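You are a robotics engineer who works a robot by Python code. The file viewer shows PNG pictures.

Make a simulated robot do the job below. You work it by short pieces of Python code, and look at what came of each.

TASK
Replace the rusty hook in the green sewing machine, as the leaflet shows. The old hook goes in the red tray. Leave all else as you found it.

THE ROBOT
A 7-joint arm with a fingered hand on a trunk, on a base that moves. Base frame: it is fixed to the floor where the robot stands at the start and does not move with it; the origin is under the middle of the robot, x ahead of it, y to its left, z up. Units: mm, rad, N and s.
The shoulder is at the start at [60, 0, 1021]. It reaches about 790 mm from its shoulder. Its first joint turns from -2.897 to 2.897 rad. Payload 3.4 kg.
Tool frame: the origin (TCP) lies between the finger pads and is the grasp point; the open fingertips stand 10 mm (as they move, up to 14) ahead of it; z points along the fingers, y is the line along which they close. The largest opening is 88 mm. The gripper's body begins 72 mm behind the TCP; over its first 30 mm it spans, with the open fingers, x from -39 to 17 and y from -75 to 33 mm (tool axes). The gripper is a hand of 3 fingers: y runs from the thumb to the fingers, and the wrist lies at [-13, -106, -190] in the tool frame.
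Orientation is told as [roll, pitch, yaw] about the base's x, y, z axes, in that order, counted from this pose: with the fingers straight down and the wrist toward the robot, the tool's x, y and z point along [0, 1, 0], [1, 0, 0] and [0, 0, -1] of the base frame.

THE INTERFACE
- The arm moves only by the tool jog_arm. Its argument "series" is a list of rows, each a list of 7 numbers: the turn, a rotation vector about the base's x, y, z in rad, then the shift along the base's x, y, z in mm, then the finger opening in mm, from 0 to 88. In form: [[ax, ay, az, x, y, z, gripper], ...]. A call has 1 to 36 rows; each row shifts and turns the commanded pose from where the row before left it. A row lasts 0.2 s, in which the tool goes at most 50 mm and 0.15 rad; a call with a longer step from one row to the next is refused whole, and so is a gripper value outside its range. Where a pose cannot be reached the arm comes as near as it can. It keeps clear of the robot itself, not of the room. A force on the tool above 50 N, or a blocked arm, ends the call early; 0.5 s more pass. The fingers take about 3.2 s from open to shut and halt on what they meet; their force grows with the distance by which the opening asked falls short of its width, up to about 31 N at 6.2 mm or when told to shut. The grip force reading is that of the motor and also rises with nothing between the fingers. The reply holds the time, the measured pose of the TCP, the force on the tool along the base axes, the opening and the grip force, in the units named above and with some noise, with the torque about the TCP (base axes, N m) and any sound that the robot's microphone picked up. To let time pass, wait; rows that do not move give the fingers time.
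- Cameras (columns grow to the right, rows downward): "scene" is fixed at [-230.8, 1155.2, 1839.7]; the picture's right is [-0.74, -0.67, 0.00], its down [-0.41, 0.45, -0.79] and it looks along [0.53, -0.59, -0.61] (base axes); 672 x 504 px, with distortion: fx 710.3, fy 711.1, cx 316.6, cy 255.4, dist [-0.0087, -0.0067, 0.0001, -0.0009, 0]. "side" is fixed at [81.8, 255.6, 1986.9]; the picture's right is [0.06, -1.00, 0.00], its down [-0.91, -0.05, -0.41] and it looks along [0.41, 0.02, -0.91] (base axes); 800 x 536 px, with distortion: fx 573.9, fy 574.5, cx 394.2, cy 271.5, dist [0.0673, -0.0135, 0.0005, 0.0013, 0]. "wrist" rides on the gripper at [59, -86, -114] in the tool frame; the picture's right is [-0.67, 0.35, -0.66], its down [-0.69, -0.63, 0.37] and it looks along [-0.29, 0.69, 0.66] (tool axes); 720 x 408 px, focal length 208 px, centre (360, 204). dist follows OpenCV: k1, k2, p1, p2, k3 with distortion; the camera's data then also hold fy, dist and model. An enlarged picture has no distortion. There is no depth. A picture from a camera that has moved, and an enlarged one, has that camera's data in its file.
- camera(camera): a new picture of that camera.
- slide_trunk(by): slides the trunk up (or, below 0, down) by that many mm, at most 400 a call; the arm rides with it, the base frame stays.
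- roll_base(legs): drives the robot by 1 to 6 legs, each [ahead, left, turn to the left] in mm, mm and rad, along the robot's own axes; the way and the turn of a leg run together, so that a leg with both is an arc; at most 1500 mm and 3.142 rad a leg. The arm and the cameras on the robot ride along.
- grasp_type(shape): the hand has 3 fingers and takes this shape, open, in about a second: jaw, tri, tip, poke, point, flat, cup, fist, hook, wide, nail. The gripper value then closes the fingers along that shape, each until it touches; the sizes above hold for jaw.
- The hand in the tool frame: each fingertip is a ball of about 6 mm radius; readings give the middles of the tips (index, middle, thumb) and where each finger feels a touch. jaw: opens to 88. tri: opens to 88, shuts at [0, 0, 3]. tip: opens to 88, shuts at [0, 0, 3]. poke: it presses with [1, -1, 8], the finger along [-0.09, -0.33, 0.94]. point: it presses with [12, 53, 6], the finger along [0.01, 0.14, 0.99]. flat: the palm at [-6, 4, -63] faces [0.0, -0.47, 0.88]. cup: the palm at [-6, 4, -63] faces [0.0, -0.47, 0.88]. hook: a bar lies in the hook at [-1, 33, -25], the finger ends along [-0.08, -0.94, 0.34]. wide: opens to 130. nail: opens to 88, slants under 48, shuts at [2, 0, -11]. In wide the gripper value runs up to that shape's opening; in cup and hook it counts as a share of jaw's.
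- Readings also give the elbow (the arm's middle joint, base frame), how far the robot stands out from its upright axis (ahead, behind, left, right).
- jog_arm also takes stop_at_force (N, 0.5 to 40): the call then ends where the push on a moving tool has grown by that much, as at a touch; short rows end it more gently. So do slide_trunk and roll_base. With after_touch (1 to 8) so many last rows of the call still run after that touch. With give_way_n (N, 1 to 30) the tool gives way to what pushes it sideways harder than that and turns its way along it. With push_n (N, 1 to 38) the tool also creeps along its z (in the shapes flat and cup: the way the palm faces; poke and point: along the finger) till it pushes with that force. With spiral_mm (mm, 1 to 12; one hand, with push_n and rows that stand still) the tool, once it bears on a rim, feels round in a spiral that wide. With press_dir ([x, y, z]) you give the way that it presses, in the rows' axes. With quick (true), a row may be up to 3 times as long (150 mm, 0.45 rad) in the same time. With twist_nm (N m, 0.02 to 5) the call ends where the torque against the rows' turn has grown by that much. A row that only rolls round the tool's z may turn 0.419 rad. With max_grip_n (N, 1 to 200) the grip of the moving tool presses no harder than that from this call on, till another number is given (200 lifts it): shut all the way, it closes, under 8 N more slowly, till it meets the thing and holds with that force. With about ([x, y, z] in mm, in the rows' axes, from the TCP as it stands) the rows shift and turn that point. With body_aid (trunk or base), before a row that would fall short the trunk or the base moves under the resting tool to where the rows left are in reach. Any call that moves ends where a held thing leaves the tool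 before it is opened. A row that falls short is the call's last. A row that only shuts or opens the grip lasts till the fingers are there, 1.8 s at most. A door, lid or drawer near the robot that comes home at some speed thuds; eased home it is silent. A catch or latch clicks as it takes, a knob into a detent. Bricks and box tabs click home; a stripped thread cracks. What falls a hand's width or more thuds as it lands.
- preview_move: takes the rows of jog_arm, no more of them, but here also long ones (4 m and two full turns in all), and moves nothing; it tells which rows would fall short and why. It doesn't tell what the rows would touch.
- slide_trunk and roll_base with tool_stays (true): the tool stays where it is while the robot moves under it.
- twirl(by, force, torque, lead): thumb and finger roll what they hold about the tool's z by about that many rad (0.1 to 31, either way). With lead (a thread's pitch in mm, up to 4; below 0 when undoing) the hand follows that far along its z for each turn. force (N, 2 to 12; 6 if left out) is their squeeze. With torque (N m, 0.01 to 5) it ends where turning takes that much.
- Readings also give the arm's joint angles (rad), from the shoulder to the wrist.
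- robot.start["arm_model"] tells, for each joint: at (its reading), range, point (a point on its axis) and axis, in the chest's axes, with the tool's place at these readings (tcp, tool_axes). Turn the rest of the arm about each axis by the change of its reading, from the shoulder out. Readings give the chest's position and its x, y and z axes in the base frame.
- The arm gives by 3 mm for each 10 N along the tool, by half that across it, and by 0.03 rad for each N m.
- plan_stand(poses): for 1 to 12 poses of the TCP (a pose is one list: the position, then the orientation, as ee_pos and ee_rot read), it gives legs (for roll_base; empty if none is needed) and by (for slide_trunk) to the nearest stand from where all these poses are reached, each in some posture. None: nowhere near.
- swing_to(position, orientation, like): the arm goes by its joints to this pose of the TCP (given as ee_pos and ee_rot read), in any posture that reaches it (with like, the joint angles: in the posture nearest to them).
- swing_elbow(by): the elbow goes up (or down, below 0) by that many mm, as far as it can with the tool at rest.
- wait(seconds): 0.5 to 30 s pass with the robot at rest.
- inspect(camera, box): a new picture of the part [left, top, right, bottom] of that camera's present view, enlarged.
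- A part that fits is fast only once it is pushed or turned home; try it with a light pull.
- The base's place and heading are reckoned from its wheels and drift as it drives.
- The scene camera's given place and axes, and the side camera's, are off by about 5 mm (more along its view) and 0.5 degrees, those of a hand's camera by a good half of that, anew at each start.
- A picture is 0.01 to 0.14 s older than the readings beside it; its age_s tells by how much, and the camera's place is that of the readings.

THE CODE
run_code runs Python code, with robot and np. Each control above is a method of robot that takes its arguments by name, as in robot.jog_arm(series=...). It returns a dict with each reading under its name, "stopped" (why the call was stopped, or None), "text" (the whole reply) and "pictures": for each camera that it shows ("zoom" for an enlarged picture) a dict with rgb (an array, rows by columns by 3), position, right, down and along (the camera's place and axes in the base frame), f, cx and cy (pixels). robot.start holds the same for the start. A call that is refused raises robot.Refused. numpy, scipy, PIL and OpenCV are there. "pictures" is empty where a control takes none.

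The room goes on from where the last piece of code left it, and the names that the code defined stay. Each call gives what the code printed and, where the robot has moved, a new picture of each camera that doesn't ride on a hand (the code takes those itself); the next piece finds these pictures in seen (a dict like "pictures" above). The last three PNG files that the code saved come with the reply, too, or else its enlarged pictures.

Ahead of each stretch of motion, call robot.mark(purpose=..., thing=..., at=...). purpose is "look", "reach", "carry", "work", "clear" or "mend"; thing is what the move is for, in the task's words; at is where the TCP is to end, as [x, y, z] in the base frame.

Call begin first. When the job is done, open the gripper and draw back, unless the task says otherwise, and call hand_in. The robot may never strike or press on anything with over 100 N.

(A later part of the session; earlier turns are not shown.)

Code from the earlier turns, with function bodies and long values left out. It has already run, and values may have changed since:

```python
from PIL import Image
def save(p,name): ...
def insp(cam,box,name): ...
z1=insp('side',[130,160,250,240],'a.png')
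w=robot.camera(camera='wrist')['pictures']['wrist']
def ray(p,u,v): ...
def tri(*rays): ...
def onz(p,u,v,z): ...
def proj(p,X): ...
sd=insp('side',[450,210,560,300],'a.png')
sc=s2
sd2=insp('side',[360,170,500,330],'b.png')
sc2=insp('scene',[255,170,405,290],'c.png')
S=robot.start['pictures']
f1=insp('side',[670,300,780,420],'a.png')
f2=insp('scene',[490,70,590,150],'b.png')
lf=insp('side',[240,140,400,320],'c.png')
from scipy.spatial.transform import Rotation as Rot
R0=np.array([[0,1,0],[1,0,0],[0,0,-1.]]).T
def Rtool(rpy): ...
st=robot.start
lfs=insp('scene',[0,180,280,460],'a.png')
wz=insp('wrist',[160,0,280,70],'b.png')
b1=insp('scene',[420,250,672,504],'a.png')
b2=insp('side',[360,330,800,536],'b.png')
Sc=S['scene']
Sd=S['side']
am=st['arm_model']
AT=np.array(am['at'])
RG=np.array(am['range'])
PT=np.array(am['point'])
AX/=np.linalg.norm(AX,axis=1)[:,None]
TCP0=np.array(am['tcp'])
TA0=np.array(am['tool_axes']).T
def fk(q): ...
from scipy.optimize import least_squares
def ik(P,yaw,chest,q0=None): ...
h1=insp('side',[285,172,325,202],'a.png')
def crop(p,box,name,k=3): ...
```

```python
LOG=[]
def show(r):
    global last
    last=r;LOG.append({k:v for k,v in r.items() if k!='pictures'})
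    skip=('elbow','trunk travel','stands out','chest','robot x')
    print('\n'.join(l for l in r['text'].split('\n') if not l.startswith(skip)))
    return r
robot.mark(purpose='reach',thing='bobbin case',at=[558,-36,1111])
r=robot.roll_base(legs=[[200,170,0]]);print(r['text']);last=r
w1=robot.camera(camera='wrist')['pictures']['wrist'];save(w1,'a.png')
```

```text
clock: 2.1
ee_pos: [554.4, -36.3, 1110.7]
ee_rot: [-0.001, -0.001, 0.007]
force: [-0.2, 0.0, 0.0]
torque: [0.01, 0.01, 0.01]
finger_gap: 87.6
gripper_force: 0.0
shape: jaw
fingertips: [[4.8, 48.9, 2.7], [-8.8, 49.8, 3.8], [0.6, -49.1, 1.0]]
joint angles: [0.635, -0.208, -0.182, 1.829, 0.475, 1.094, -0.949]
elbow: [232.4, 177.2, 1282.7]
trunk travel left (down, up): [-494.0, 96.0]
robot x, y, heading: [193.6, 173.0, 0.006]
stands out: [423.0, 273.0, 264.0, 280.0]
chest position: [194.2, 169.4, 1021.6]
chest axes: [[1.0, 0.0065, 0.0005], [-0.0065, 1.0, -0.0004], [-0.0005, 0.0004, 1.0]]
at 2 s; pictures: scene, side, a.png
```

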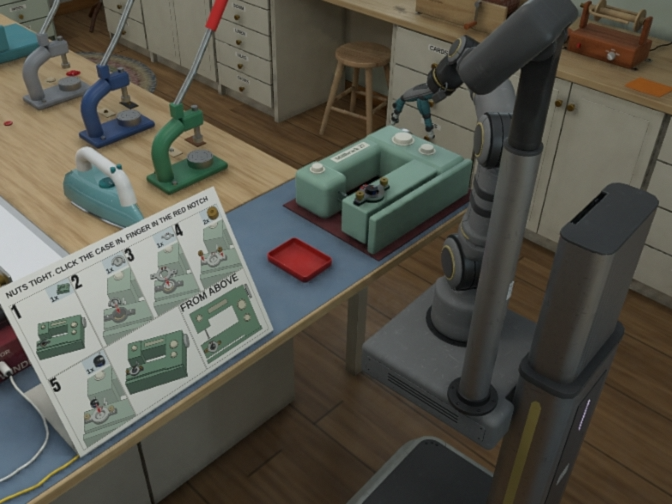

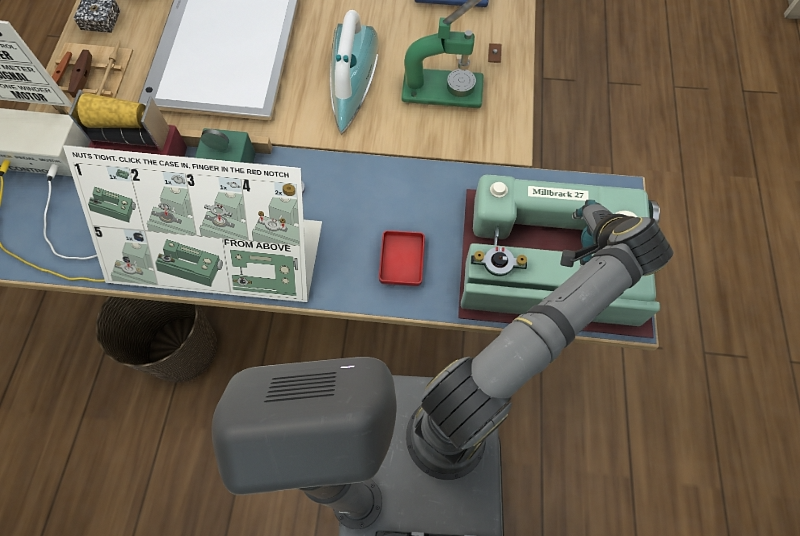

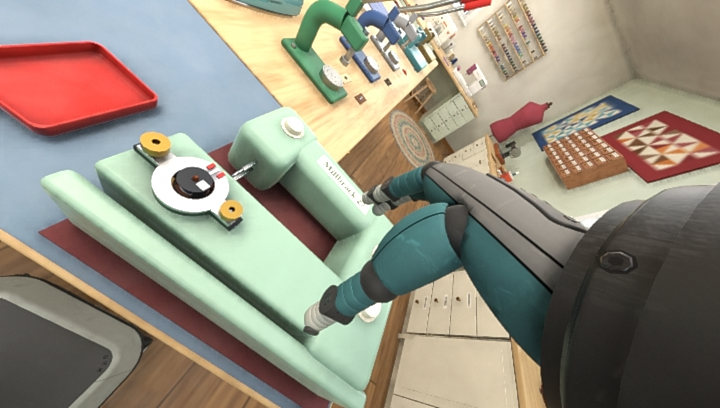

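```python
import cv2
def projd(p,X):
    r=np.array(X,float)-p['position'];z=r@p['along'];x=r@p['right']/z;y=r@p['down']/z
    if 'dist' in p:
        k1,k2,p1,p2,k3=p['dist'];r2=x*x+y*y;k=1+k1*r2+k2*r2*r2
        x,y=x*k+2*p1*x*y+p2*(r2+2*x*x),y*k+p1*(r2+2*y*y)+2*p2*x*y
    return np.array([p['cx']+p['f']*x,p['cy']+p.get('fy',p['f'])*y])
def look(cam,X,zoom=6,name=None):
    rr=robot.camera(camera=cam);p=rr['pictures'][cam]
    H,W=p['rgb'].shape[:2];u,v=projd(p,X);w_,h_=W/zoom/2,H/zoom/2
    u=min(max(u,w_),W-w_);v=min(max(v,h_),H-h_)
    z=robot.inspect(camera=cam,box=[int(round(u-w_)),int(round(v-h_)),int(round(u+w_)),int(round(v+h_))])['pictures']['zoom']
    z['ee_pos']=np.array(rr.get('ee_pos',last['ee_pos']));z['ee_rot']=np.array(rr.get('ee_rot',last['ee_rot']));z['tips']=np.array(rr.get('fingertips',last['fingertips']));z['cam']=cam
    if name: save(z,name)
    return z
print(robot.camera(camera='wrist')['text'])
C=np.array([570,84,1000.])
wA=look('wrist',C,3.5,'a.png')
print({k:v for k,v in wA.items() if k!='rgb'})
sA=look('scene',last['ee_pos'],6,'b.png');dA=look('side',last['ee_pos'],6,'c.png')
def tipsW(r):
    return np.array(r['ee_pos'])+np.array(r['fingertips'])@Rtool(r['ee_rot']).T
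for X in tipsW(last): print(X,proj(sA,X),proj(dA,X))
```

```text
taken
{'position': array([ 468.6,   22.6, 1224.3]), 'right': array([ 0.351, -0.666,  0.657]), 'down': array([-0.625, -0.69 , -0.365]), 'along': array([ 0.697, -0.283, -0.659]), 'f': 724.3, 'cx': 911.0, 'cy': 289.4, 'age_s': 0.04, 'ee_pos': array([ 554.4,  -36.3, 1110.7]), 'ee_rot': array([-0.001, -0.001,  0.007]), 'tips': array([[  4.8,  48.9,   2.7],
       [ -8.8,  49.8,   3.8],
       [  0.6, -49.1,   1. ]]), 'cam': 'wrist'}
[ 603.268  -31.161 1108.044] [223.012 222.212] [370.639 121.646]
[ 604.264  -44.755 1106.959] [242.634 211.665] [416.528 122.868]
[ 505.298  -36.045 1109.65 ] [448.583 297.773] [415.073 426.974]
at 2 s; pictures: a.png, b.png, c.png
```

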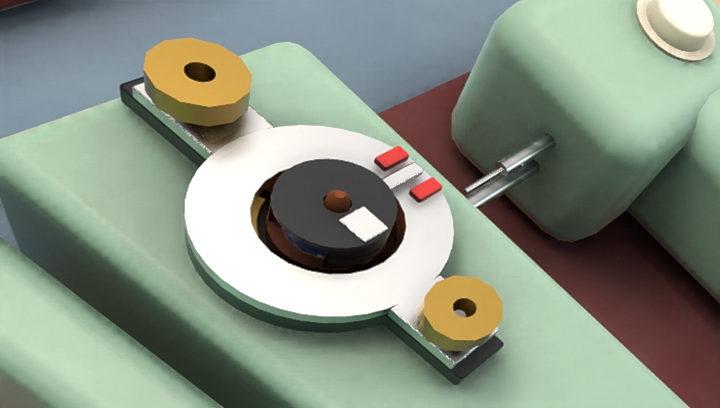

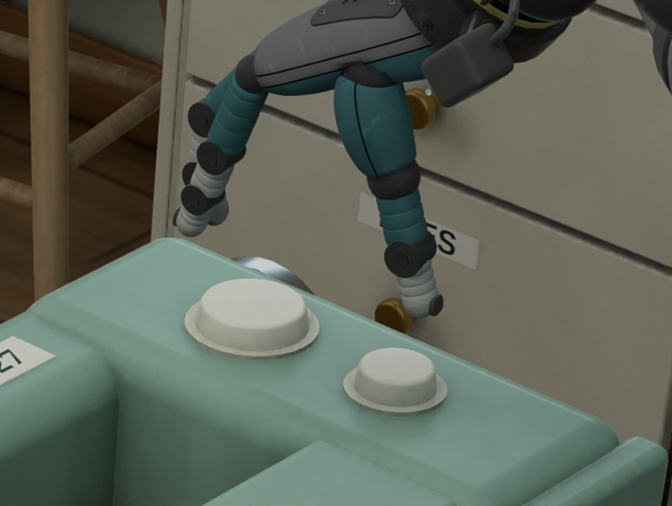

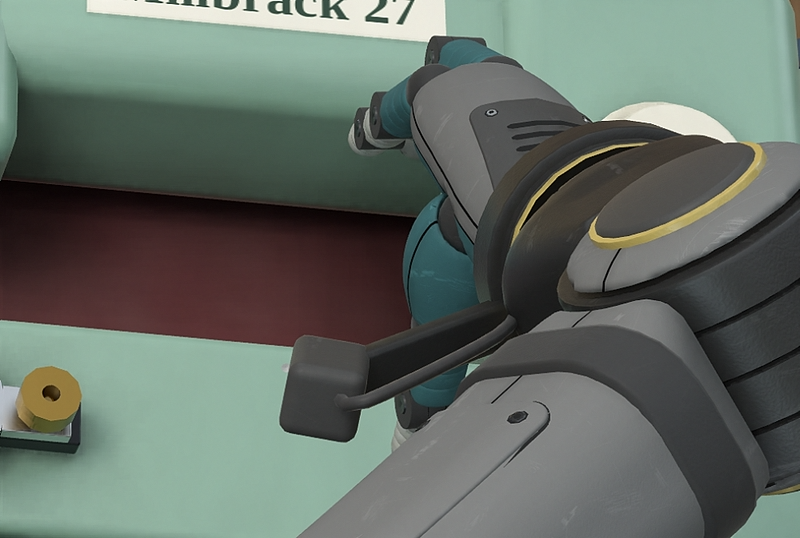

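```python
for p_,c_ in [(sd,'side'),(sc,'scene'),(sd2,'side'),(sc2,'scene'),(f1,'side'),(f2,'scene'),(lf,'side'),(lfs,'scene'),(wz,'wrist'),(b1,'scene'),(b2,'side'),(h1,'side')]:
    p_['cam']=c_;p_['ee_pos']=np.array(st['ee_pos']);p_['ee_rot']=np.array(st['ee_rot']);p_['tips']=np.array(st['fingertips']);p_['old']=True
OBS=[]  # (pic,name,u,v,sigma_px)
def ob(p,d,s=1.0):
    for n,(u,v) in d.items(): OBS.append((p,n,u,v,s))
ob(sd,dict(nutL=(248,269),nutR=(502,293),redL=(353,229),redR=(390.5,233),latch=(399,287)))
ob(sc,dict(nutL=(251.5,280),nutR=(454,165),redL=(271,230),redR=(301,212),latch=(375,219)))
ob(wA,dict(nutL=(199.5,72),nutR=(464,307.5),redL=(391.5,156),redR=(426,188),latch=(364,223.5)))
ob(wz,dict(nutR=(457.5,181.5),redR=(410,91),latch=(342,62)),1.5)
ob(sd2,dict(matFar=(523,64),matNear=(496,497)),1.5);ob(sc2,dict(matFar=(137,150),matNear=(543,381)),1.5)
ob(lf,dict(topR=(342,83),botR=(361,484)),1.5);ob(lfs,dict(topR=(465,12),botR=(573,271)),1.5)
ob(sA,{'tip0':(190,221),'tip2':(419,301)},3);ob(dA,{'tip0':(367,137),'tip1':(412,139)},4)
ob(f2,{'tip0':(137,341),'tip2':(400,426)},3);ob(f1,{'tip0':(313,127)},4)
PTS={}
CAL=np.zeros(21)
def corr(p,cal=None):
    cal=CAL if cal is None else cal
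    q=dict(p);i={'scene':0,'side':6,'wrist':12}[p['cam']]
    M=np.array([p['right'],p['down'],p['along']]).T
    q['position']=np.array(p['position'])+M@cal[i:i+3]
    M=M@Rot.from_rotvec(cal[i+3:i+6]).as_matrix()
    if p['cam']=='wrist' and p.get('old'):
        Rz=Rot.from_rotvec([0,0,cal[20]]).as_matrix();M=Rz@M;q['position']=Rz@q['position']+[cal[18],cal[19],0]
    q['right'],q['down'],q['along']=M.T
    return q
SIG=np.r_[4,4,7,[.007]*3,4,4,7,[.007]*3,2.5,2.5,3.5,[.004]*3,4,4,.006]
def bundle(verbose=True):
    global CAL
    names=sorted({o[1] for o in OBS if not o[1].startswith('tip')})
    for n in names:
        if n not in PTS: PTS[n]=tri(*[ray(corr(o[0]),o[2],o[3]) for o in OBS if o[1]==n])[0]
    wp=[];[wp.append(id(o[0])) for o in OBS if o[0]['cam']=='wrist' and id(o[0]) not in wp]
    N=len(names)
    def res(x):
        cal=x[:21];out=[cal/SIG];dw=x[21+3*N:].reshape(-1,6);out.append((dw/np.r_[[.25]*3,[.001]*3]).ravel());cache={}
        for p,n,u,v,s in OBS:
            if id(p) not in cache:
                c=cal.copy()
                if id(p) in wp: c[12:18]+=dw[wp.index(id(p))]
                cache[id(p)]=corr(p,c)
            if n.startswith('tip'):
                X=p['ee_pos']+Rtool(p['ee_rot'])@p['tips'][int(n[3])]
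                if p.get('old'): X=Rot.from_rotvec([0,0,cal[20]]).apply(X)+[cal[18],cal[19],0]
            else: k=names.index(n);X=x[21+3*k:24+3*k]
            out.append((proj(cache[id(p)],X)-[u,v])/s)
        return np.concatenate(out)
    x0=np.r_[CAL,np.concatenate([PTS[n] for n in names]),np.zeros(6*len(wp))]
    s=least_squares(res,x0,x_scale='jac');CAL=s.x[:21];cov=np.linalg.inv(s.jac.T@s.jac);sg=np.sqrt(np.diag(cov))
    for k,n in enumerate(names):
        PTS[n]=s.x[21+3*k:24+3*k]
        if verbose: print(n,PTS[n].round(1),sg[21+3*k:24+3*k].round(1))
    print('cal/sig',(CAL/SIG).round(1));rr=s.fun[21+6*len(wp):].reshape(-1,2);print('rms',np.sqrt((rr**2).mean()),[(OBS[i][0]['cam'],OBS[i][1],rr[i].round(1)) for i in range(len(OBS)) if abs(rr[i]).max()>2])
bundle()
```

```text
botR [501.5 459.  882.9] [2.6 2.2 3.6]
latch [ 565.    73.8 1007.7] [1.  1.1 1.4]
matFar [794.4 132.3 881.9] [2.5 1.9 3. ]
matNear [485.2 147.2 883.8] [1.6 1.7 2.4]
nutL [ 567.4  121.9 1010.2] [1.1 1.1 1.4]
nutR [ 563.5   41.9 1010.4] [1.  1.1 1.4]
redL [ 588.7   86.9 1000.1] [1.1 1.1 1.5]
redR [ 588.2   74.8 1000.1] [1.1 1.1 1.4]
topR [ 652.2  452.4 1144.1] [2.6 2.  2.9]
cal/sig [ 0.3 -0.4  0.3 -0.1  1.  -0.2 -0.1 -0.3 -0.3  0.4  0.1 -0.2  0.2  0.1  1.6 -0.4  0.5 -0.3  0.4 -0.1 -0. ]
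rms 0.3821210125856167 []
at 2 s; pictures: none, as the robot has not moved
```

```python
def fitcirc(obs,x0):
    def res(x):
        return np.array([np.linalg.norm(onz(corr(p),u,v,x[2])[:2]-x[:2])-x[3] for p,l in obs for u,v in l])
    s=least_squares(res,x0);return s.x.round(2),np.abs(s.fun).max().round(2)
print('ring out',fitcirc([(wA,[(185,212),(300,125.5),(453,225),(335,317)]),(sd,[(455,305),(368,379),(330,229.5)]),(sc,[(459,268),(350,322)])],[565,82,997,27]))
print('ring in',fitcirc([(wA,[(251,210),(405,225),(335,272)]),(sd,[(318,296),(419.5,300),(369,345)]),(sc,[(290,262),(414,266),(352,294)])],[565,82,997,16]))
print('case',fitcirc([(wA,[(271,198),(328,159),(398,207),(340,249)]),(sd,[(331,286),(372,250.5),(372,324),(413,290)]),(sc,[(304,236),(402,236),(353,208.5),(353,261)])],[565,82,1007,13]))
def overlay(p,curves,name,k=2,box=None):
    q=corr(p);im=cv2.resize(p['rgb'],None,fx=k,fy=k,interpolation=cv2.INTER_CUBIC)
    cols=[(255,0,0),(0,255,0),(0,128,255),(255,255,0),(255,0,255),(0,255,255)]
    for i,c in enumerate(curves):
        for X in np.atleast_2d(c):
            u,v=(proj(q,X)+0.5)*k-0.5
            if abs(u)<1e4 and abs(v)<1e4: cv2.circle(im,(int(round(u)),int(round(v))),1,cols[i%6],-1)
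    if box: im=im[box[1]*k:box[3]*k,box[0]*k:box[2]*k]
    Image.fromarray(im).save(name)
def circ(c,z,r,n=48,a0=0,a1=2*np.pi):
    a=np.linspace(a0,a1,n);return np.c_[c[0]+r*np.cos(a),c[1]+r*np.sin(a),np.full(n,z)]
C=(PTS['nutL']+PTS['nutR'])/2
cur=[circ(C,997,27.5),circ(C,993,27.5),circ(C,985,27.5),circ(C,1007,13),circ(PTS['nutR'],1010.3,10,24),circ(PTS['nutR'],1002,10,24),circ(PTS['nutL'],1010.3,10,24),circ(PTS['nutL'],1002,10,24)]
overlay(sc,cur,'a.png',3,(180,130,520,400));overlay(wz,cur,'b.png',2,(120,0,560,340))
```

```text
ring out (array([565.09,  81.69, 997.26,  27.83]), np.float64(0.54))
ring in (array([565.28,  81.86, 998.4 ,  16.24]), np.float64(0.37))
case (array([ 565.46,   81.85, 1006.31,   12.95]), np.float64(0.27))
at 2 s; pictures: a.png, b.png
```

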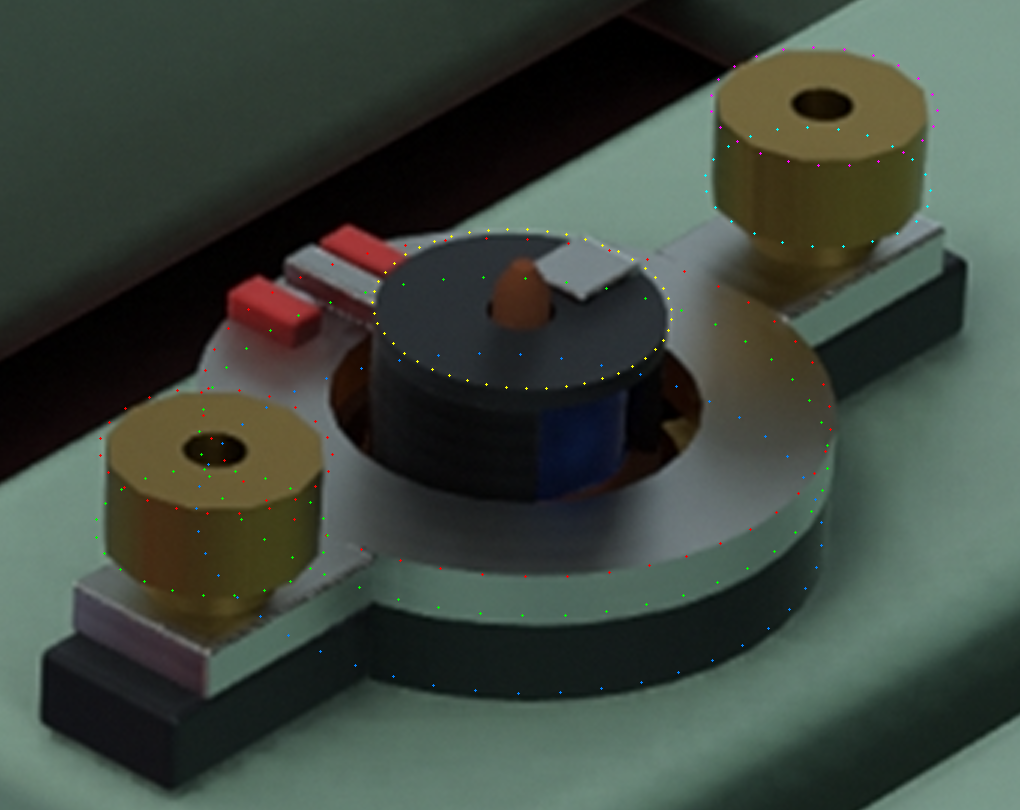

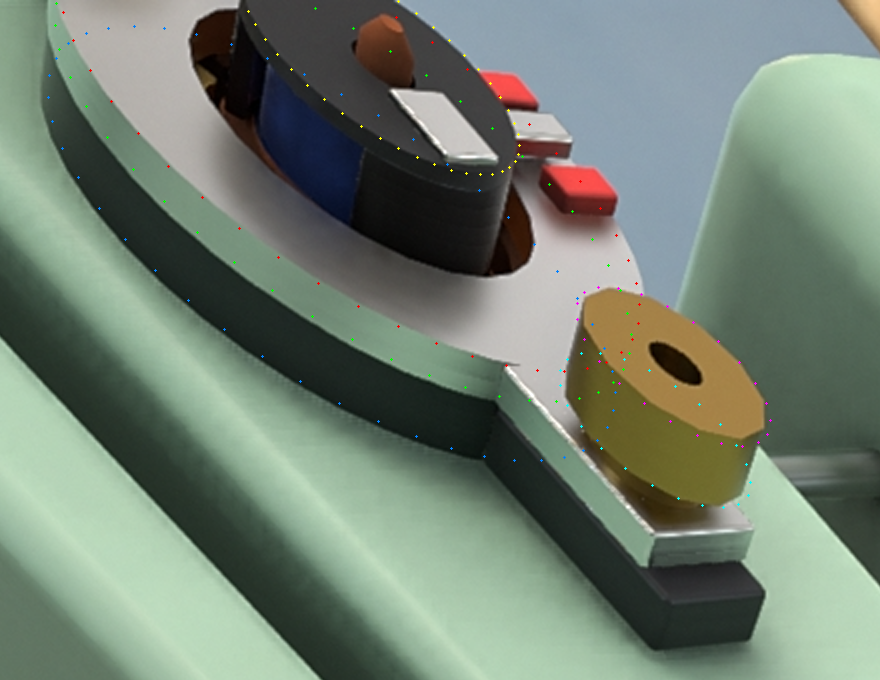

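```python
def cur(): return np.array(last['ee_pos'],float),Rot.from_euler('xyz',last['ee_rot'])
GRIP=88.
def path_rows(wps,yaw=None,grip=None,v=40,wv=0.12,blend=25,gspan=(0,1),rspan=(0,1),nmin=1,rpy=None):
    P0,Ra=cur();pts=[P0]+[np.array(w_,float) for w_ in wps]
    dense=[pts[0]]
    for i in range(1,len(pts)-1):
        a,b,c=pts[i-1],pts[i],pts[i+1];la,lc=np.linalg.norm(b-a),np.linalg.norm(c-b)
        p1=b+(a-b)/la*min(blend,la/2);p2=b+(c-b)/lc*min(blend,lc/2)
        for t in np.linspace(0,1,12): dense.append((1-t)**2*p1+2*t*(1-t)*b+t*t*p2)
    dense.append(pts[-1]);dense=np.array(dense);s=np.r_[0,np.cumsum(np.linalg.norm(np.diff(dense,axis=0),axis=1))]
    if yaw is not None: rpy=[0,0,np.radians(yaw)]
    rv=np.zeros(3) if rpy is None else (Rot.from_euler('xyz',rpy)*Ra.inv()).as_rotvec()
    g1=GRIP if grip is None else grip
    n=int(max(nmin,np.ceil(s[-1]/v*1.35),np.ceil(np.linalg.norm(rv)/wv*1.35/(rspan[1]-rspan[0])),np.ceil(abs(g1-GRIP)/5.5/(gspan[1]-gspan[0]))))
    t=np.linspace(0,1,n+1);u=0.3*t+0.7*(3*t*t-2*t**3)
    X=np.array([np.interp(u*s[-1],s,dense[:,k]) for k in range(3)]).T
    ur=np.clip((u-rspan[0])/(rspan[1]-rspan[0]),0,1);ug=np.clip((t-gspan[0])/(gspan[1]-gspan[0]),0,1)
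    rows=[]
    for i in range(n):
        g=GRIP if ug[i+1]==0 else g1
        rows.append([*(rv*(ur[i+1]-ur[i])),*(X[i+1]-X[i]),g])
    return [[float(a) for a in r_] for r_ in rows]
def jog(rows,**kw):
    global GRIP
    r=robot.jog_arm(series=[[float(a) for a in r_] for r_ in rows],**kw);GRIP=float(rows[-1][6]);return show(r)
def go(wps,yaw=None,grip=None,kw={},**k): return jog(path_rows(wps,yaw,grip,**k),**kw)
robot.mark(purpose='reach',thing='bobbin case',at=[565.5,81.9,1008])
show(robot.grasp_type(shape='tip'))
rows=path_rows([[565.5,81.9,1075],[565.5,81.9,1040]],60,36)
print(robot.preview_move(series=rows)['text'])
jog(rows)
wB=look('wrist',C+[0,0,5],2.5,'a.png');sB=look('scene',C+[0,0,15],6,'b.png');dB=look('side',C+[0,0,10],6,'c.png')
```

```text
clock: 3.0
ee_pos: [554.2, -36.5, 1110.8]
ee_rot: [0.001, -0.001, 0.007]
force: [-0.3, -1.2, 0.6]
torque: [-0.01, 0.0, 0.0]
finger_gap: 87.9
gripper_force: 0.0
shape: tip
fingertips: [[0.9, 48.7, 1.1], [-5.8, -3.6, -34.2], [0.6, -49.1, 1.0]]
joint angles: [0.635, -0.208, -0.182, 1.829, 0.475, 1.094, -0.949]
every row is in reach
fingertips at the last pose, as now bent (base frame): [[591.0, 125.0, 1038.0], [572.0, 76.0, 1075.0], [542.0, 39.0, 1039.0]]
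clock: 5.8
ee_pos: [566.4, 82.5, 1039.8]
ee_rot: [-0.004, 0.001, 1.045]
force: [0.5, 0.7, 0.7]
torque: [0.01, -0.02, -0.03]
finger_gap: 35.8
gripper_force: 0.1
shape: tip
fingertips: [[0.7, 23.8, 3.7], [-7.1, -3.4, -40.4], [0.0, -25.1, 1.7]]
joint angles: [0.417, -0.061, -0.18, 1.911, 0.644, 1.382, -1.792]
joints allow a turn about the tool's z of: [4.014, -1.571]
at 6 s; pictures: scene, side, a.png, b.png, c.png
```

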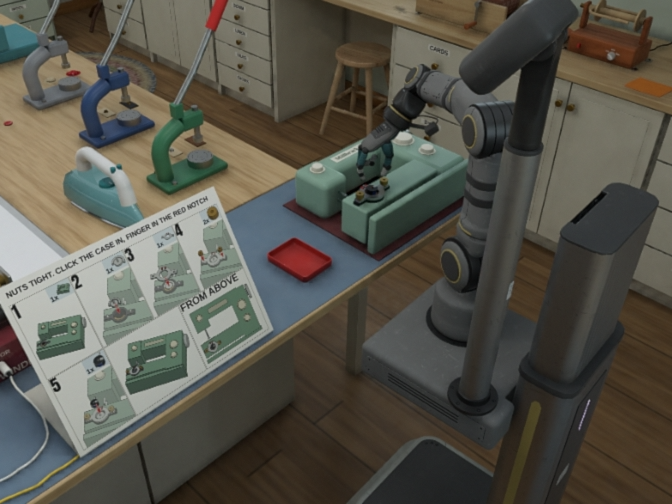

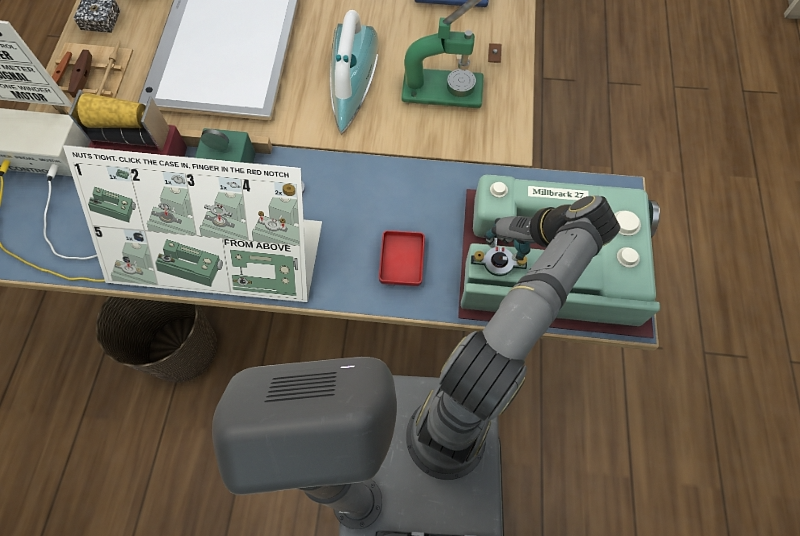

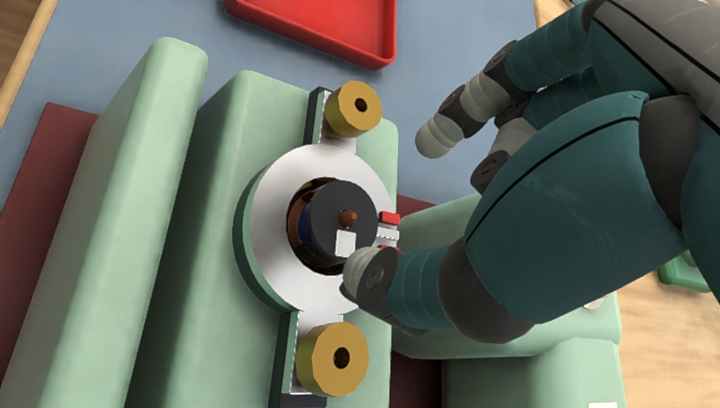

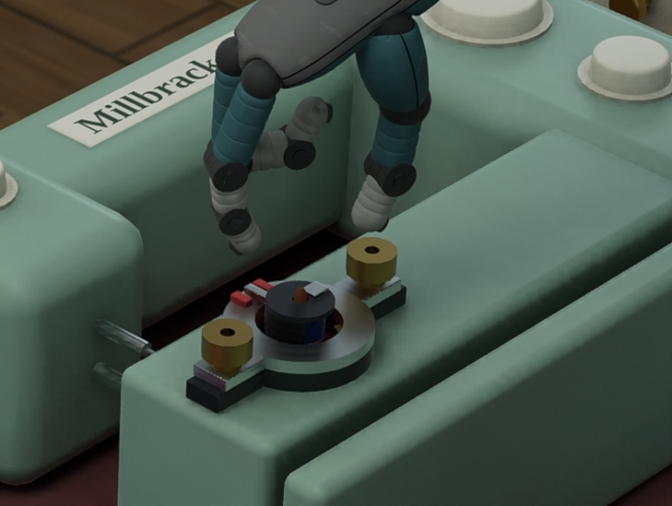

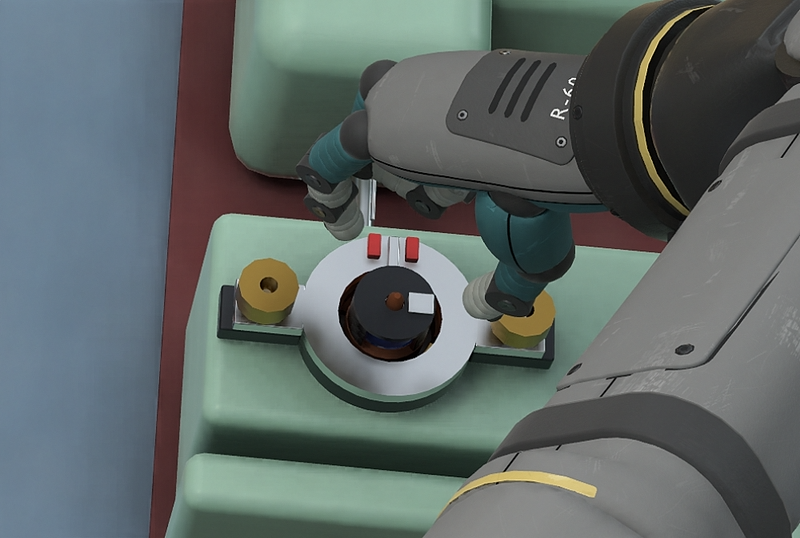

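```python
def ball(p,X,r=6,n=32):
    q=corr(p);d=X-q['position'];d/=np.linalg.norm(d);a=np.cross(d,[0,0,1]);a/=np.linalg.norm(a);b=np.cross(d,a)
    t=np.linspace(0,2*np.pi,n);return X+r*(np.outer(np.cos(t),a)+np.outer(np.sin(t),b))
for n in ('nutL','nutR','latch','redL'): print(n,proj(corr(wB),PTS[n]),proj(corr(sB),PTS[n]),proj(corr(dB),PTS[n]))
ob(wB,dict(nutL=(361,104.5),nutR=(341.5,357.5),latch=(345.5,243.5),redL=(391,217.5)))
bundle()
T=tipsW(last);print(T)
wB2=look('wrist',last['ee_pos'],4)
overlay(wB2,[ball(wB2,T[0]),ball(wB2,T[2],7)],'a.png',2,(200,30,520,380))
overlay(sB,[ball(sB,T[0]),ball(sB,T[2],7)],'b.png',4,(190,150,430,290))
overlay(dB,[ball(dB,T[0]),ball(dB,T[2],7)],'c.png',3,(280,160,560,350))
for p_ in (wB2,sB,dB): print(proj(corr(p_),T[0]),proj(corr(p_),T[2]))
```

```text
nutL [354.509  98.424] [227.349 331.899] [268.072 283.819]
nutR [333.601 348.358] [372.123 249.653] [524.586 308.401]
latch [338.505 235.945] [315.153 287.9  ] [420.741 302.293]
redL [384.678 210.494] [241.58  296.301] [373.828 243.47 ]
botR [504.6 458.2 882.3] [2.2 1.9 3.2]
latch [ 566.5   73.6 1007.7] [0.6 0.6 1.1]
matFar [796.3 131.5 881.9] [2.2 1.6 2.7]
matNear [487.2 147.  883.6] [1.3 1.3 2.1]
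nutL [ 569.1  121.4 1009.9] [0.7 0.7 1.1]
nutR [ 564.8   41.9 1010.4] [0.6 0.6 1.1]
redL [590.2  86.5 999.9] [0.7 0.6 1.2]
redR [ 589.6   74.6 1000.1] [0.7 0.6 1.1]
topR [ 654.6  451.  1143.6] [2.3 1.8 2.6]
cal/sig [ 0.2 -0.4  0.6 -0.   1.   0.1  0.1 -0.3  0.2  0.6  0.1  0.2 -0.4 -0.2  2.4 -0.2  0.8  0.2  0.6  0.3 -0.2]
rms 0.4017311438291615 []
[[ 577.751  103.426 1036.073]
 [ 570.715   76.112 1080.231]
 [ 553.807   60.786 1038.125]]
[390.545 125.984] [291.665 342.929]
[243.256 241.936] [368.853 214.907]
[338.505 223.993] [481.561 298.211]
at 6 s; pictures: a.png, b.png, c.png
```

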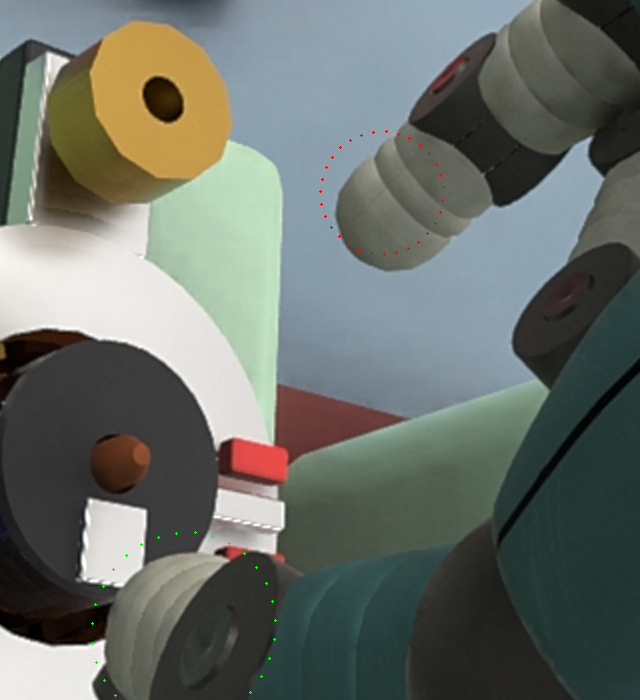

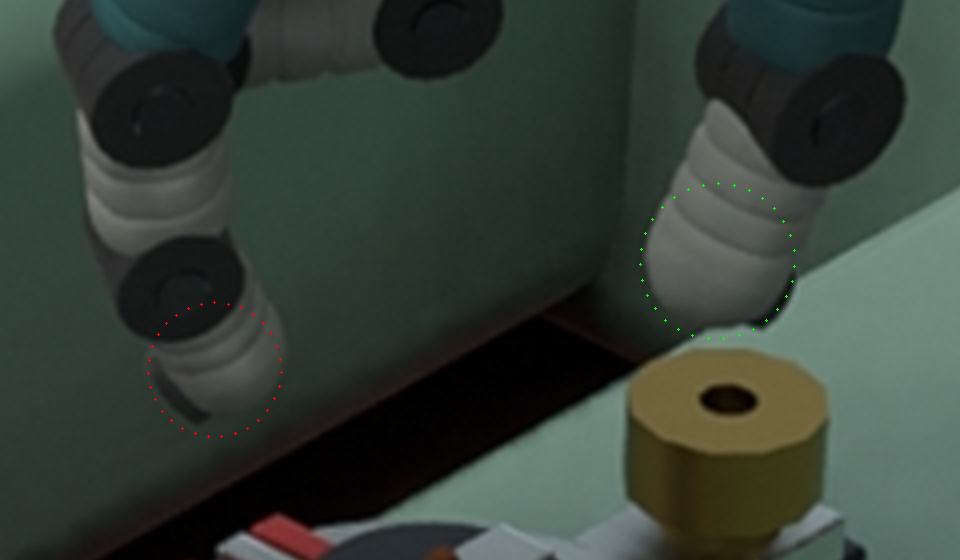

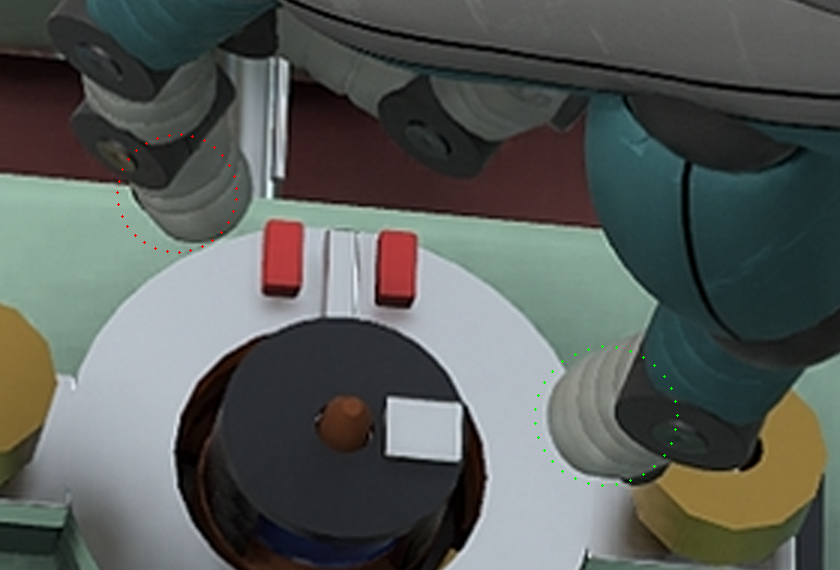

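```python
X,e=tri(ray(corr(sA),428,92),ray(corr(dA),285,368));print('dot',Rtool(sA['ee_rot']).T@(X-sA['ee_pos']),e,'fit cam',Rtool(wA['ee_rot']).T@(corr(wA)['position']-wA['ee_pos']))
ob(wB2,{'tip0':(397.5,136.5)},4);ob(sB,{'tip0':(245.5,237.5),'tip2':(370,213.7)},2);ob(dB,{'tip0':(344.3,222),'tip2':(484.7,297.3)},2.5)
SIG[14]=6;SIG[2]=SIG[8]=10
bundle()
wf=robot.camera(camera='wrist')['pictures']['wrist'];save(wf,'a.png')
hB=look('wrist',[780,510,890],6,'b.png')
nB=look('wrist',PTS['nutR'],6,'c.png')
```

```text
dot [  68.753  -85.39  -115.555] [0.15762643702834275, 0.15762643702805892] fit cam [  57.998  -79.34  -107.606]
botR [503.3 460.5 881.5] [2.  1.7 3. ]
latch [ 566.4   74.5 1007. ] [0.5 0.4 0.7]
matFar [796.5 133.1 880.7] [2.1 1.5 2.3]
matNear [486.5 148.1 882.7] [1.2 1.2 1.8]
nutL [ 569.   122.4 1009.1] [0.5 0.4 0.7]
nutR [ 564.7   42.8 1009.8] [0.4 0.4 0.7]
redL [590.1  87.5 999.2] [0.5 0.4 0.7]
redR [589.5  75.5 999.4] [0.5 0.4 0.7]
topR [ 654.3  453.5 1143.3] [2.1 1.5 2.3]
cal/sig [ 0.1 -0.1 -0.1 -0.1  0.9 -0.2  0.  -0.3 -0.2  0.5 -0.1 -0.  -0.6 -0.5  1.5  0.   0.3 -0.4  0.6  0.3 -0.4]
rms 0.4955808837892122 []
at 6 s; pictures: a.png, b.png, c.png
```

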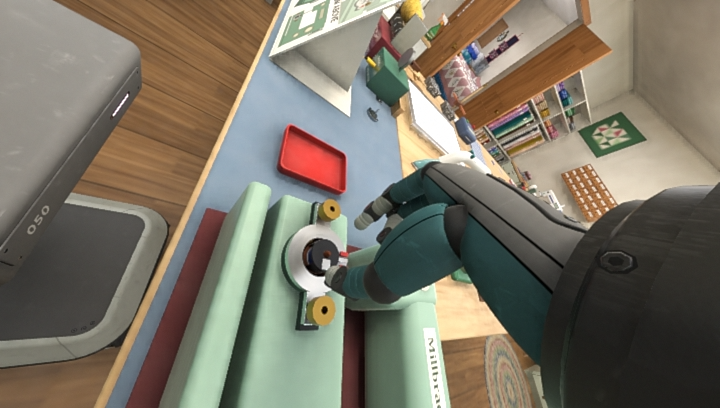

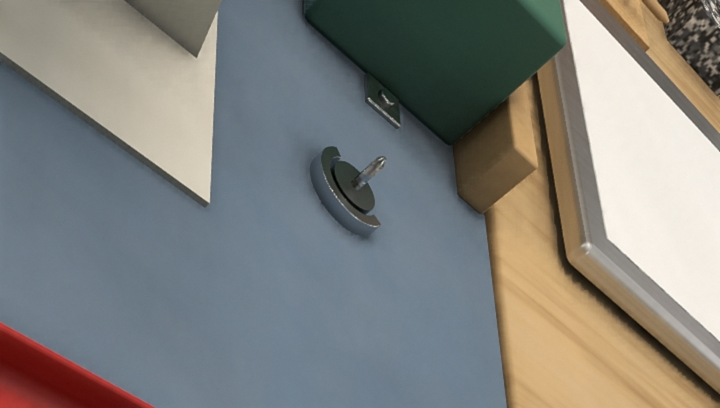

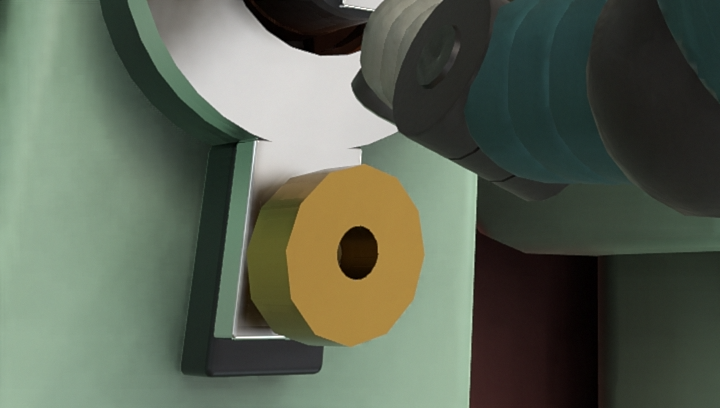

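```python
C=(PTS['nutL']+PTS['nutR'])/2;print(C)
P0,Ra=cur()
rows=path_rows([[C[0]+0.3,C[1]-0.1,1011]],55,36,v=12)
rows+=[[0,0,0,0,0,-d,36] for d in (1.5,1.2,0.8,0.7,0.6)]
jog(rows,stop_at_force=4)
sC=look('scene',C,8,'a.png');wC=look('wrist',C,4,'b.png');dC=look('side',C,8,'c.png')
```

```text
[ 566.842   82.61  1009.456]
clock: 8.2
ee_pos: [566.9, 81.7, 1006.8]
ee_rot: [0.002, 0.0, 0.96]
force: [0.2, 0.6, 0.9]
torque: [0.02, -0.01, 0.02]
finger_gap: 36.0
gripper_force: 0.1
shape: tip
fingertips: [[0.7, 23.8, 3.7], [-7.1, -3.4, -40.4], [0.0, -25.1, 1.7]]
touch: [[3.3, 25.9, 10.4], -, -]
joint angles: [0.419, -0.058, -0.183, 2.018, 0.674, 1.255, -1.799]
joints allow a turn about the tool's z of: [4.538, -1.92]
at 8 s; pictures: scene, side, a.png, b.png, c.png
```

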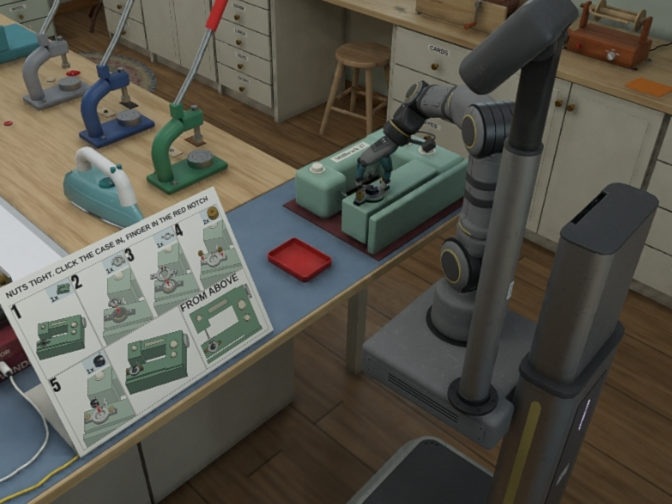

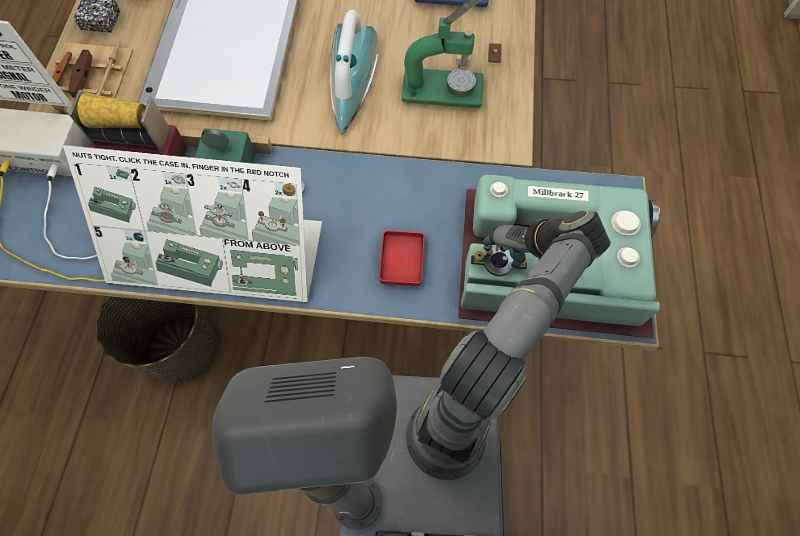

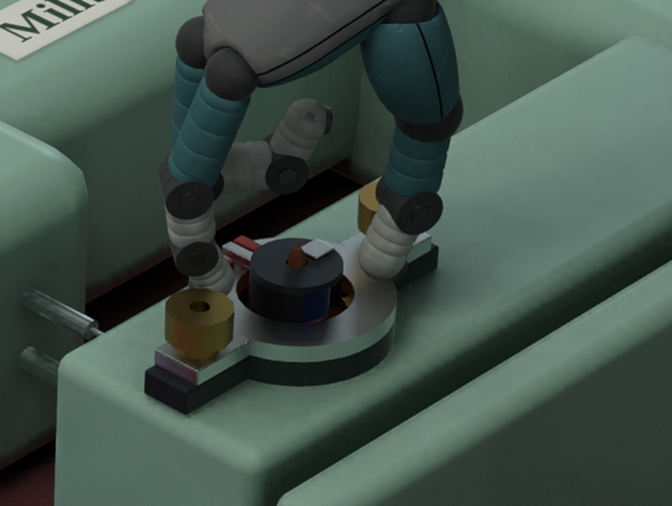

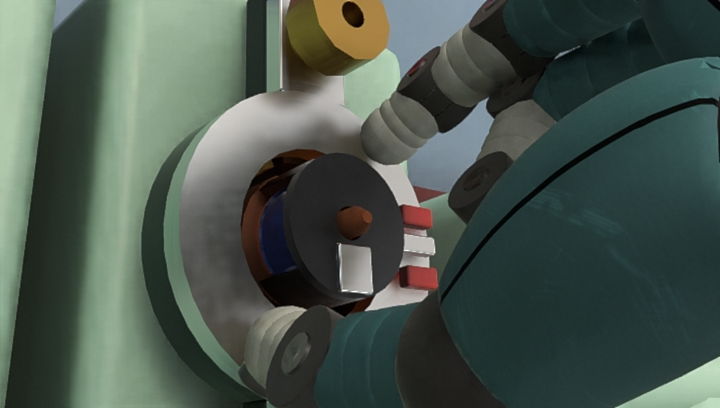

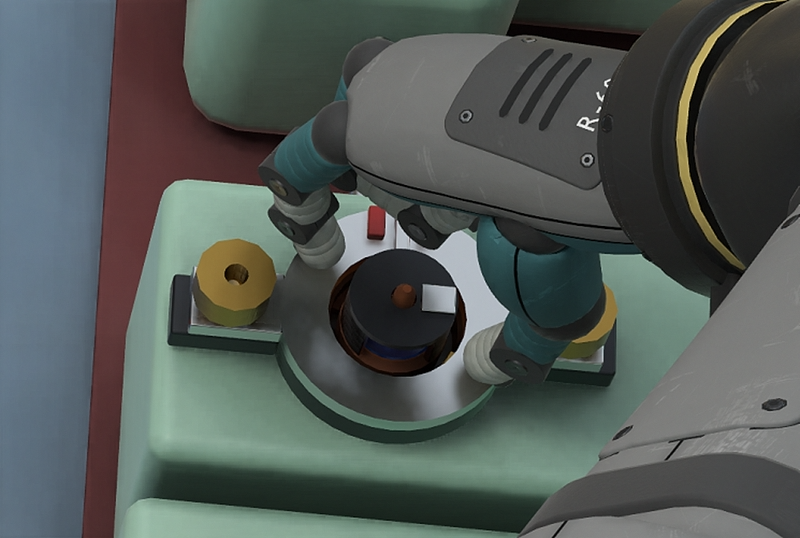

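```python
for n in ('nutL','latch','redL','redR'): print(n,proj(corr(wC),PTS[n]))
ob(wC,dict(nutL=(352.5,13),latch=(355,267.5),redL=(418.5,217.5),redR=(422.5,277.5)),1.5)
ob(nB,dict(nutR=(357.5,252.5)),1.5)
bundle()
def intool(p,X): return Rtool(p['ee_rot']).T@(np.array(X)-p['ee_pos'])
def fitc(p,l,z,r=None):
    Q=np.array([onz(corr(p),u,v,z)[:2] for u,v in l])
    s=least_squares(lambda x:np.linalg.norm(Q-x[:2],axis=1)-(x[2] if r is None else r),np.r_[Q.mean(0),10]);return s.x
c=fitc(wC,[(284,210),(335,153),(403,238),(352,299)],1005.5);print(c,intool(wC,[c[0],c[1],1005.5]))
for i in range(3):
    p=robot.camera(camera='wrist');print(p.keys(),p['pictures']['wrist']['position'],p['pictures']['wrist']['along'])
for p in (wA,wB,wB2,nB,wC):
    print(intool(p,p['position']),(Rtool(p['ee_rot']).T@p['along']).round(4).tolist(),(Rtool(p['ee_rot']).T@p['right']).round(4).tolist())
```

```text
nutL [356.235  16.35 ]
latch [359.716 271.219]
redL [420.915 217.616]
redR [426.282 278.759]
botR [503.2 460.8 881.3] [2.  1.7 3. ]
latch [ 566.3   74.6 1006.9] [0.4 0.4 0.6]
matFar [796.7 133.2 880.5] [2.1 1.5 2.3]
matNear [486.4 148.2 882.5] [1.2 1.2 1.8]
nutL [ 568.9  122.5 1009.1] [0.5 0.4 0.6]
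nutR [ 564.8   42.7 1009.7] [0.4 0.4 0.6]
redL [590.2  87.5 999.1] [0.5 0.4 0.7]
redR [589.5  75.5 999.2] [0.5 0.4 0.7]
topR [ 654.3  453.8 1143.3] [2.1 1.5 2.3]
cal/sig [ 0.1 -0.1 -0.2 -0.1  0.9 -0.2 -0.  -0.3 -0.3  0.5 -0.1 -0.1 -0.5 -0.4  1.5  0.2  0.  -0.3  0.6  0.2 -0.3]
rms 0.5188721087934013 []
[565.803  82.728  12.883] [1.485 0.213 1.303]
dict_keys(['stopped', 'text', 'taken', 'pictures']) [ 469.9   44.7 1121. ] [ 0.631  0.407 -0.661]
dict_keys(['stopped', 'text', 'taken', 'pictures']) [ 469.9   44.7 1121. ] [ 0.631  0.407 -0.661]
dict_keys(['stopped', 'text', 'taken', 'pictures']) [ 469.9   44.7 1121. ] [ 0.631  0.407 -0.661]
[  59.385  -85.272 -113.745] [-0.2872, 0.6939, 0.6603] [-0.6696, 0.3475, -0.6564]
[  57.72   -86.943 -114.845] [-0.2857, 0.6935, 0.6616] [-0.6697, 0.3492, -0.6553]
[  57.72   -86.943 -114.845] [-0.2857, 0.6935, 0.6616] [-0.6697, 0.3492, -0.6553]
[  57.72   -86.943 -114.845] [-0.2857, 0.6935, 0.6616] [-0.6697, 0.3492, -0.6553]
[  58.47   -85.942 -114.083] [-0.2847, 0.6949, 0.6602] [-0.6679, 0.3502, -0.6567]
at 8 s; pictures: none, as the robot has not moved
```

```python
def camM(p): return np.array([p['right'],p['down'],p['along']]).T
WP=[wz,wA,wB,wC]
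def calmount():
    global MC,OC
    MC=Rot.from_matrix([Rtool(p['ee_rot']).T@camM(p) for p in WP]).mean().as_matrix()
    OC=np.mean([(camM(p)@MC.T).T@(p['position']-p['ee_pos']) for p in WP],0)
calmount()
def tcpof(p):
    Rt=camM(p)@MC.T;return p['position']-Rt@OC,Rt
for p in WP:
    P,Rt=tcpof(p);print(P,Rot.from_matrix(Rt@R0.T).as_euler('xyz').round(4).tolist(),p['ee_pos'],p['ee_rot'])
for r in LOG:
    p,rm,_=fk(r['joint angles']);CA=np.array(r['chest axes']).T
    print(CA@p+r['chest position'],Rot.from_matrix(CA@rm@R0.T).as_euler('xyz').round(4).tolist(),r['chest position'])
print(OC)
```

```text
[ 358.671 -205.581 1110.855] [0.0003, -0.0004, -0.0008] [ 358.3 -206.6 1110.9] [ 0.    -0.002 -0.001]
[ 555.011  -35.945 1110.289] [-0.0012, -0.002, 0.0052] [ 554.4  -36.3 1110.7] [-0.001 -0.001  0.007]
[ 566.777   80.974 1040.313] [-0.0033, 0.0013, 1.0444] [ 566.4   82.5 1039.8] [-0.004  0.001  1.045]
[ 567.209   81.664 1006.745] [0.0013, -0.0009, 0.9622] [ 566.9   81.7 1006.8] [0.002 0.    0.96 ]
[ 555.678  -36.304 1111.614] [-0.0008, -0.0013, 0.004] [193.9, 169.1, 1021.6]
[ 567.14    83.003 1040.766] [-0.0028, 0.0029, 1.0463] [194.1, 169.2, 1021.6]
[ 567.851   83.117 1007.636] [0.0032, 0.0003, 0.9637] [194.0, 169.2, 1021.6]
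[  58.847  -85.872 -114.262]
at 8 s; pictures: none, as the robot has not moved
```

```python
CMD=np.array([566.24,81.91,1006.4])+[0.75,-0.05,0.05];CMDR=Rot.from_euler('xyz',[0.002,0.0,0.961])
def cur(): return CMD.copy(),CMDR
def jfk(r):
    p,rm,_=fk(r['joint angles']);CA=np.array(r['chest axes']).T
    return CA@p+r['chest position'],Rot.from_matrix(CA@rm@R0.T)
def jog(rows,**kw):
    global GRIP,CMD,CMDR
    r=robot.jog_arm(series=[[float(a) for a in r_] for r_ in rows],**kw);GRIP=float(rows[-1][6])
    for r_ in rows: CMD=CMD+np.array(r_[3:6]);CMDR=Rot.from_rotvec(r_[:3])*CMDR
    show(r);LOG[-1]['cmd']=CMD.copy();p,rr=jfk(r)
    print('CMD',CMD.round(2),CMDR.as_euler('xyz').round(4).tolist(),'fk-cmd',(p-CMD).round(2),rr.as_euler('xyz').round(4).tolist(),'stopped',r['stopped'])
    return r
robot.mark(purpose='reach',thing='bobbin case',at=[566.5,82.2,1007])
jog([[0,0,0,-0.5,0.4,0.4,36],[0,0,0,0,0,0,15],[0,0,0,0,0,0,15],[0,0,0,0,0,0,15]],max_grip_n=16)
sC=look('scene',C,8,'a.png');wD=look('wrist',C,4,'b.png');dC=look('side',C,8,'c.png')
```

```text
clock: 9.7
ee_pos: [568.1, 81.5, 1006.5]
ee_rot: [0.001, 0.0, 0.96]
force: [1.5, -1.3, 0.8]
mean force: [1.24, -1.49, 0.96]
torque: [-0.02, -0.02, -0.02]
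finger_gap: 23.1
gripper_force: 15.6
shape: tip
fingertips: [[0.3, 15.5, 3.3], [-7.0, -2.8, -47.1], [0.0, -16.1, 1.8]]
touch: [[0.9, 12.4, 2.6], -, [0.5, -11.1, 1.7]]
joint angles: [0.419, -0.058, -0.183, 2.019, 0.674, 1.253, -1.799]
joints allow a turn about the tool's z of: [4.538, -1.92]
CMD [ 566.49   82.26 1006.85] [0.002, 0.0, 0.961] fk-cmd [1.73 0.42 0.33] [0.003, 0.0007, 0.9626] stopped None
at 10 s; pictures: scene, side, a.png, b.png, c.png
```

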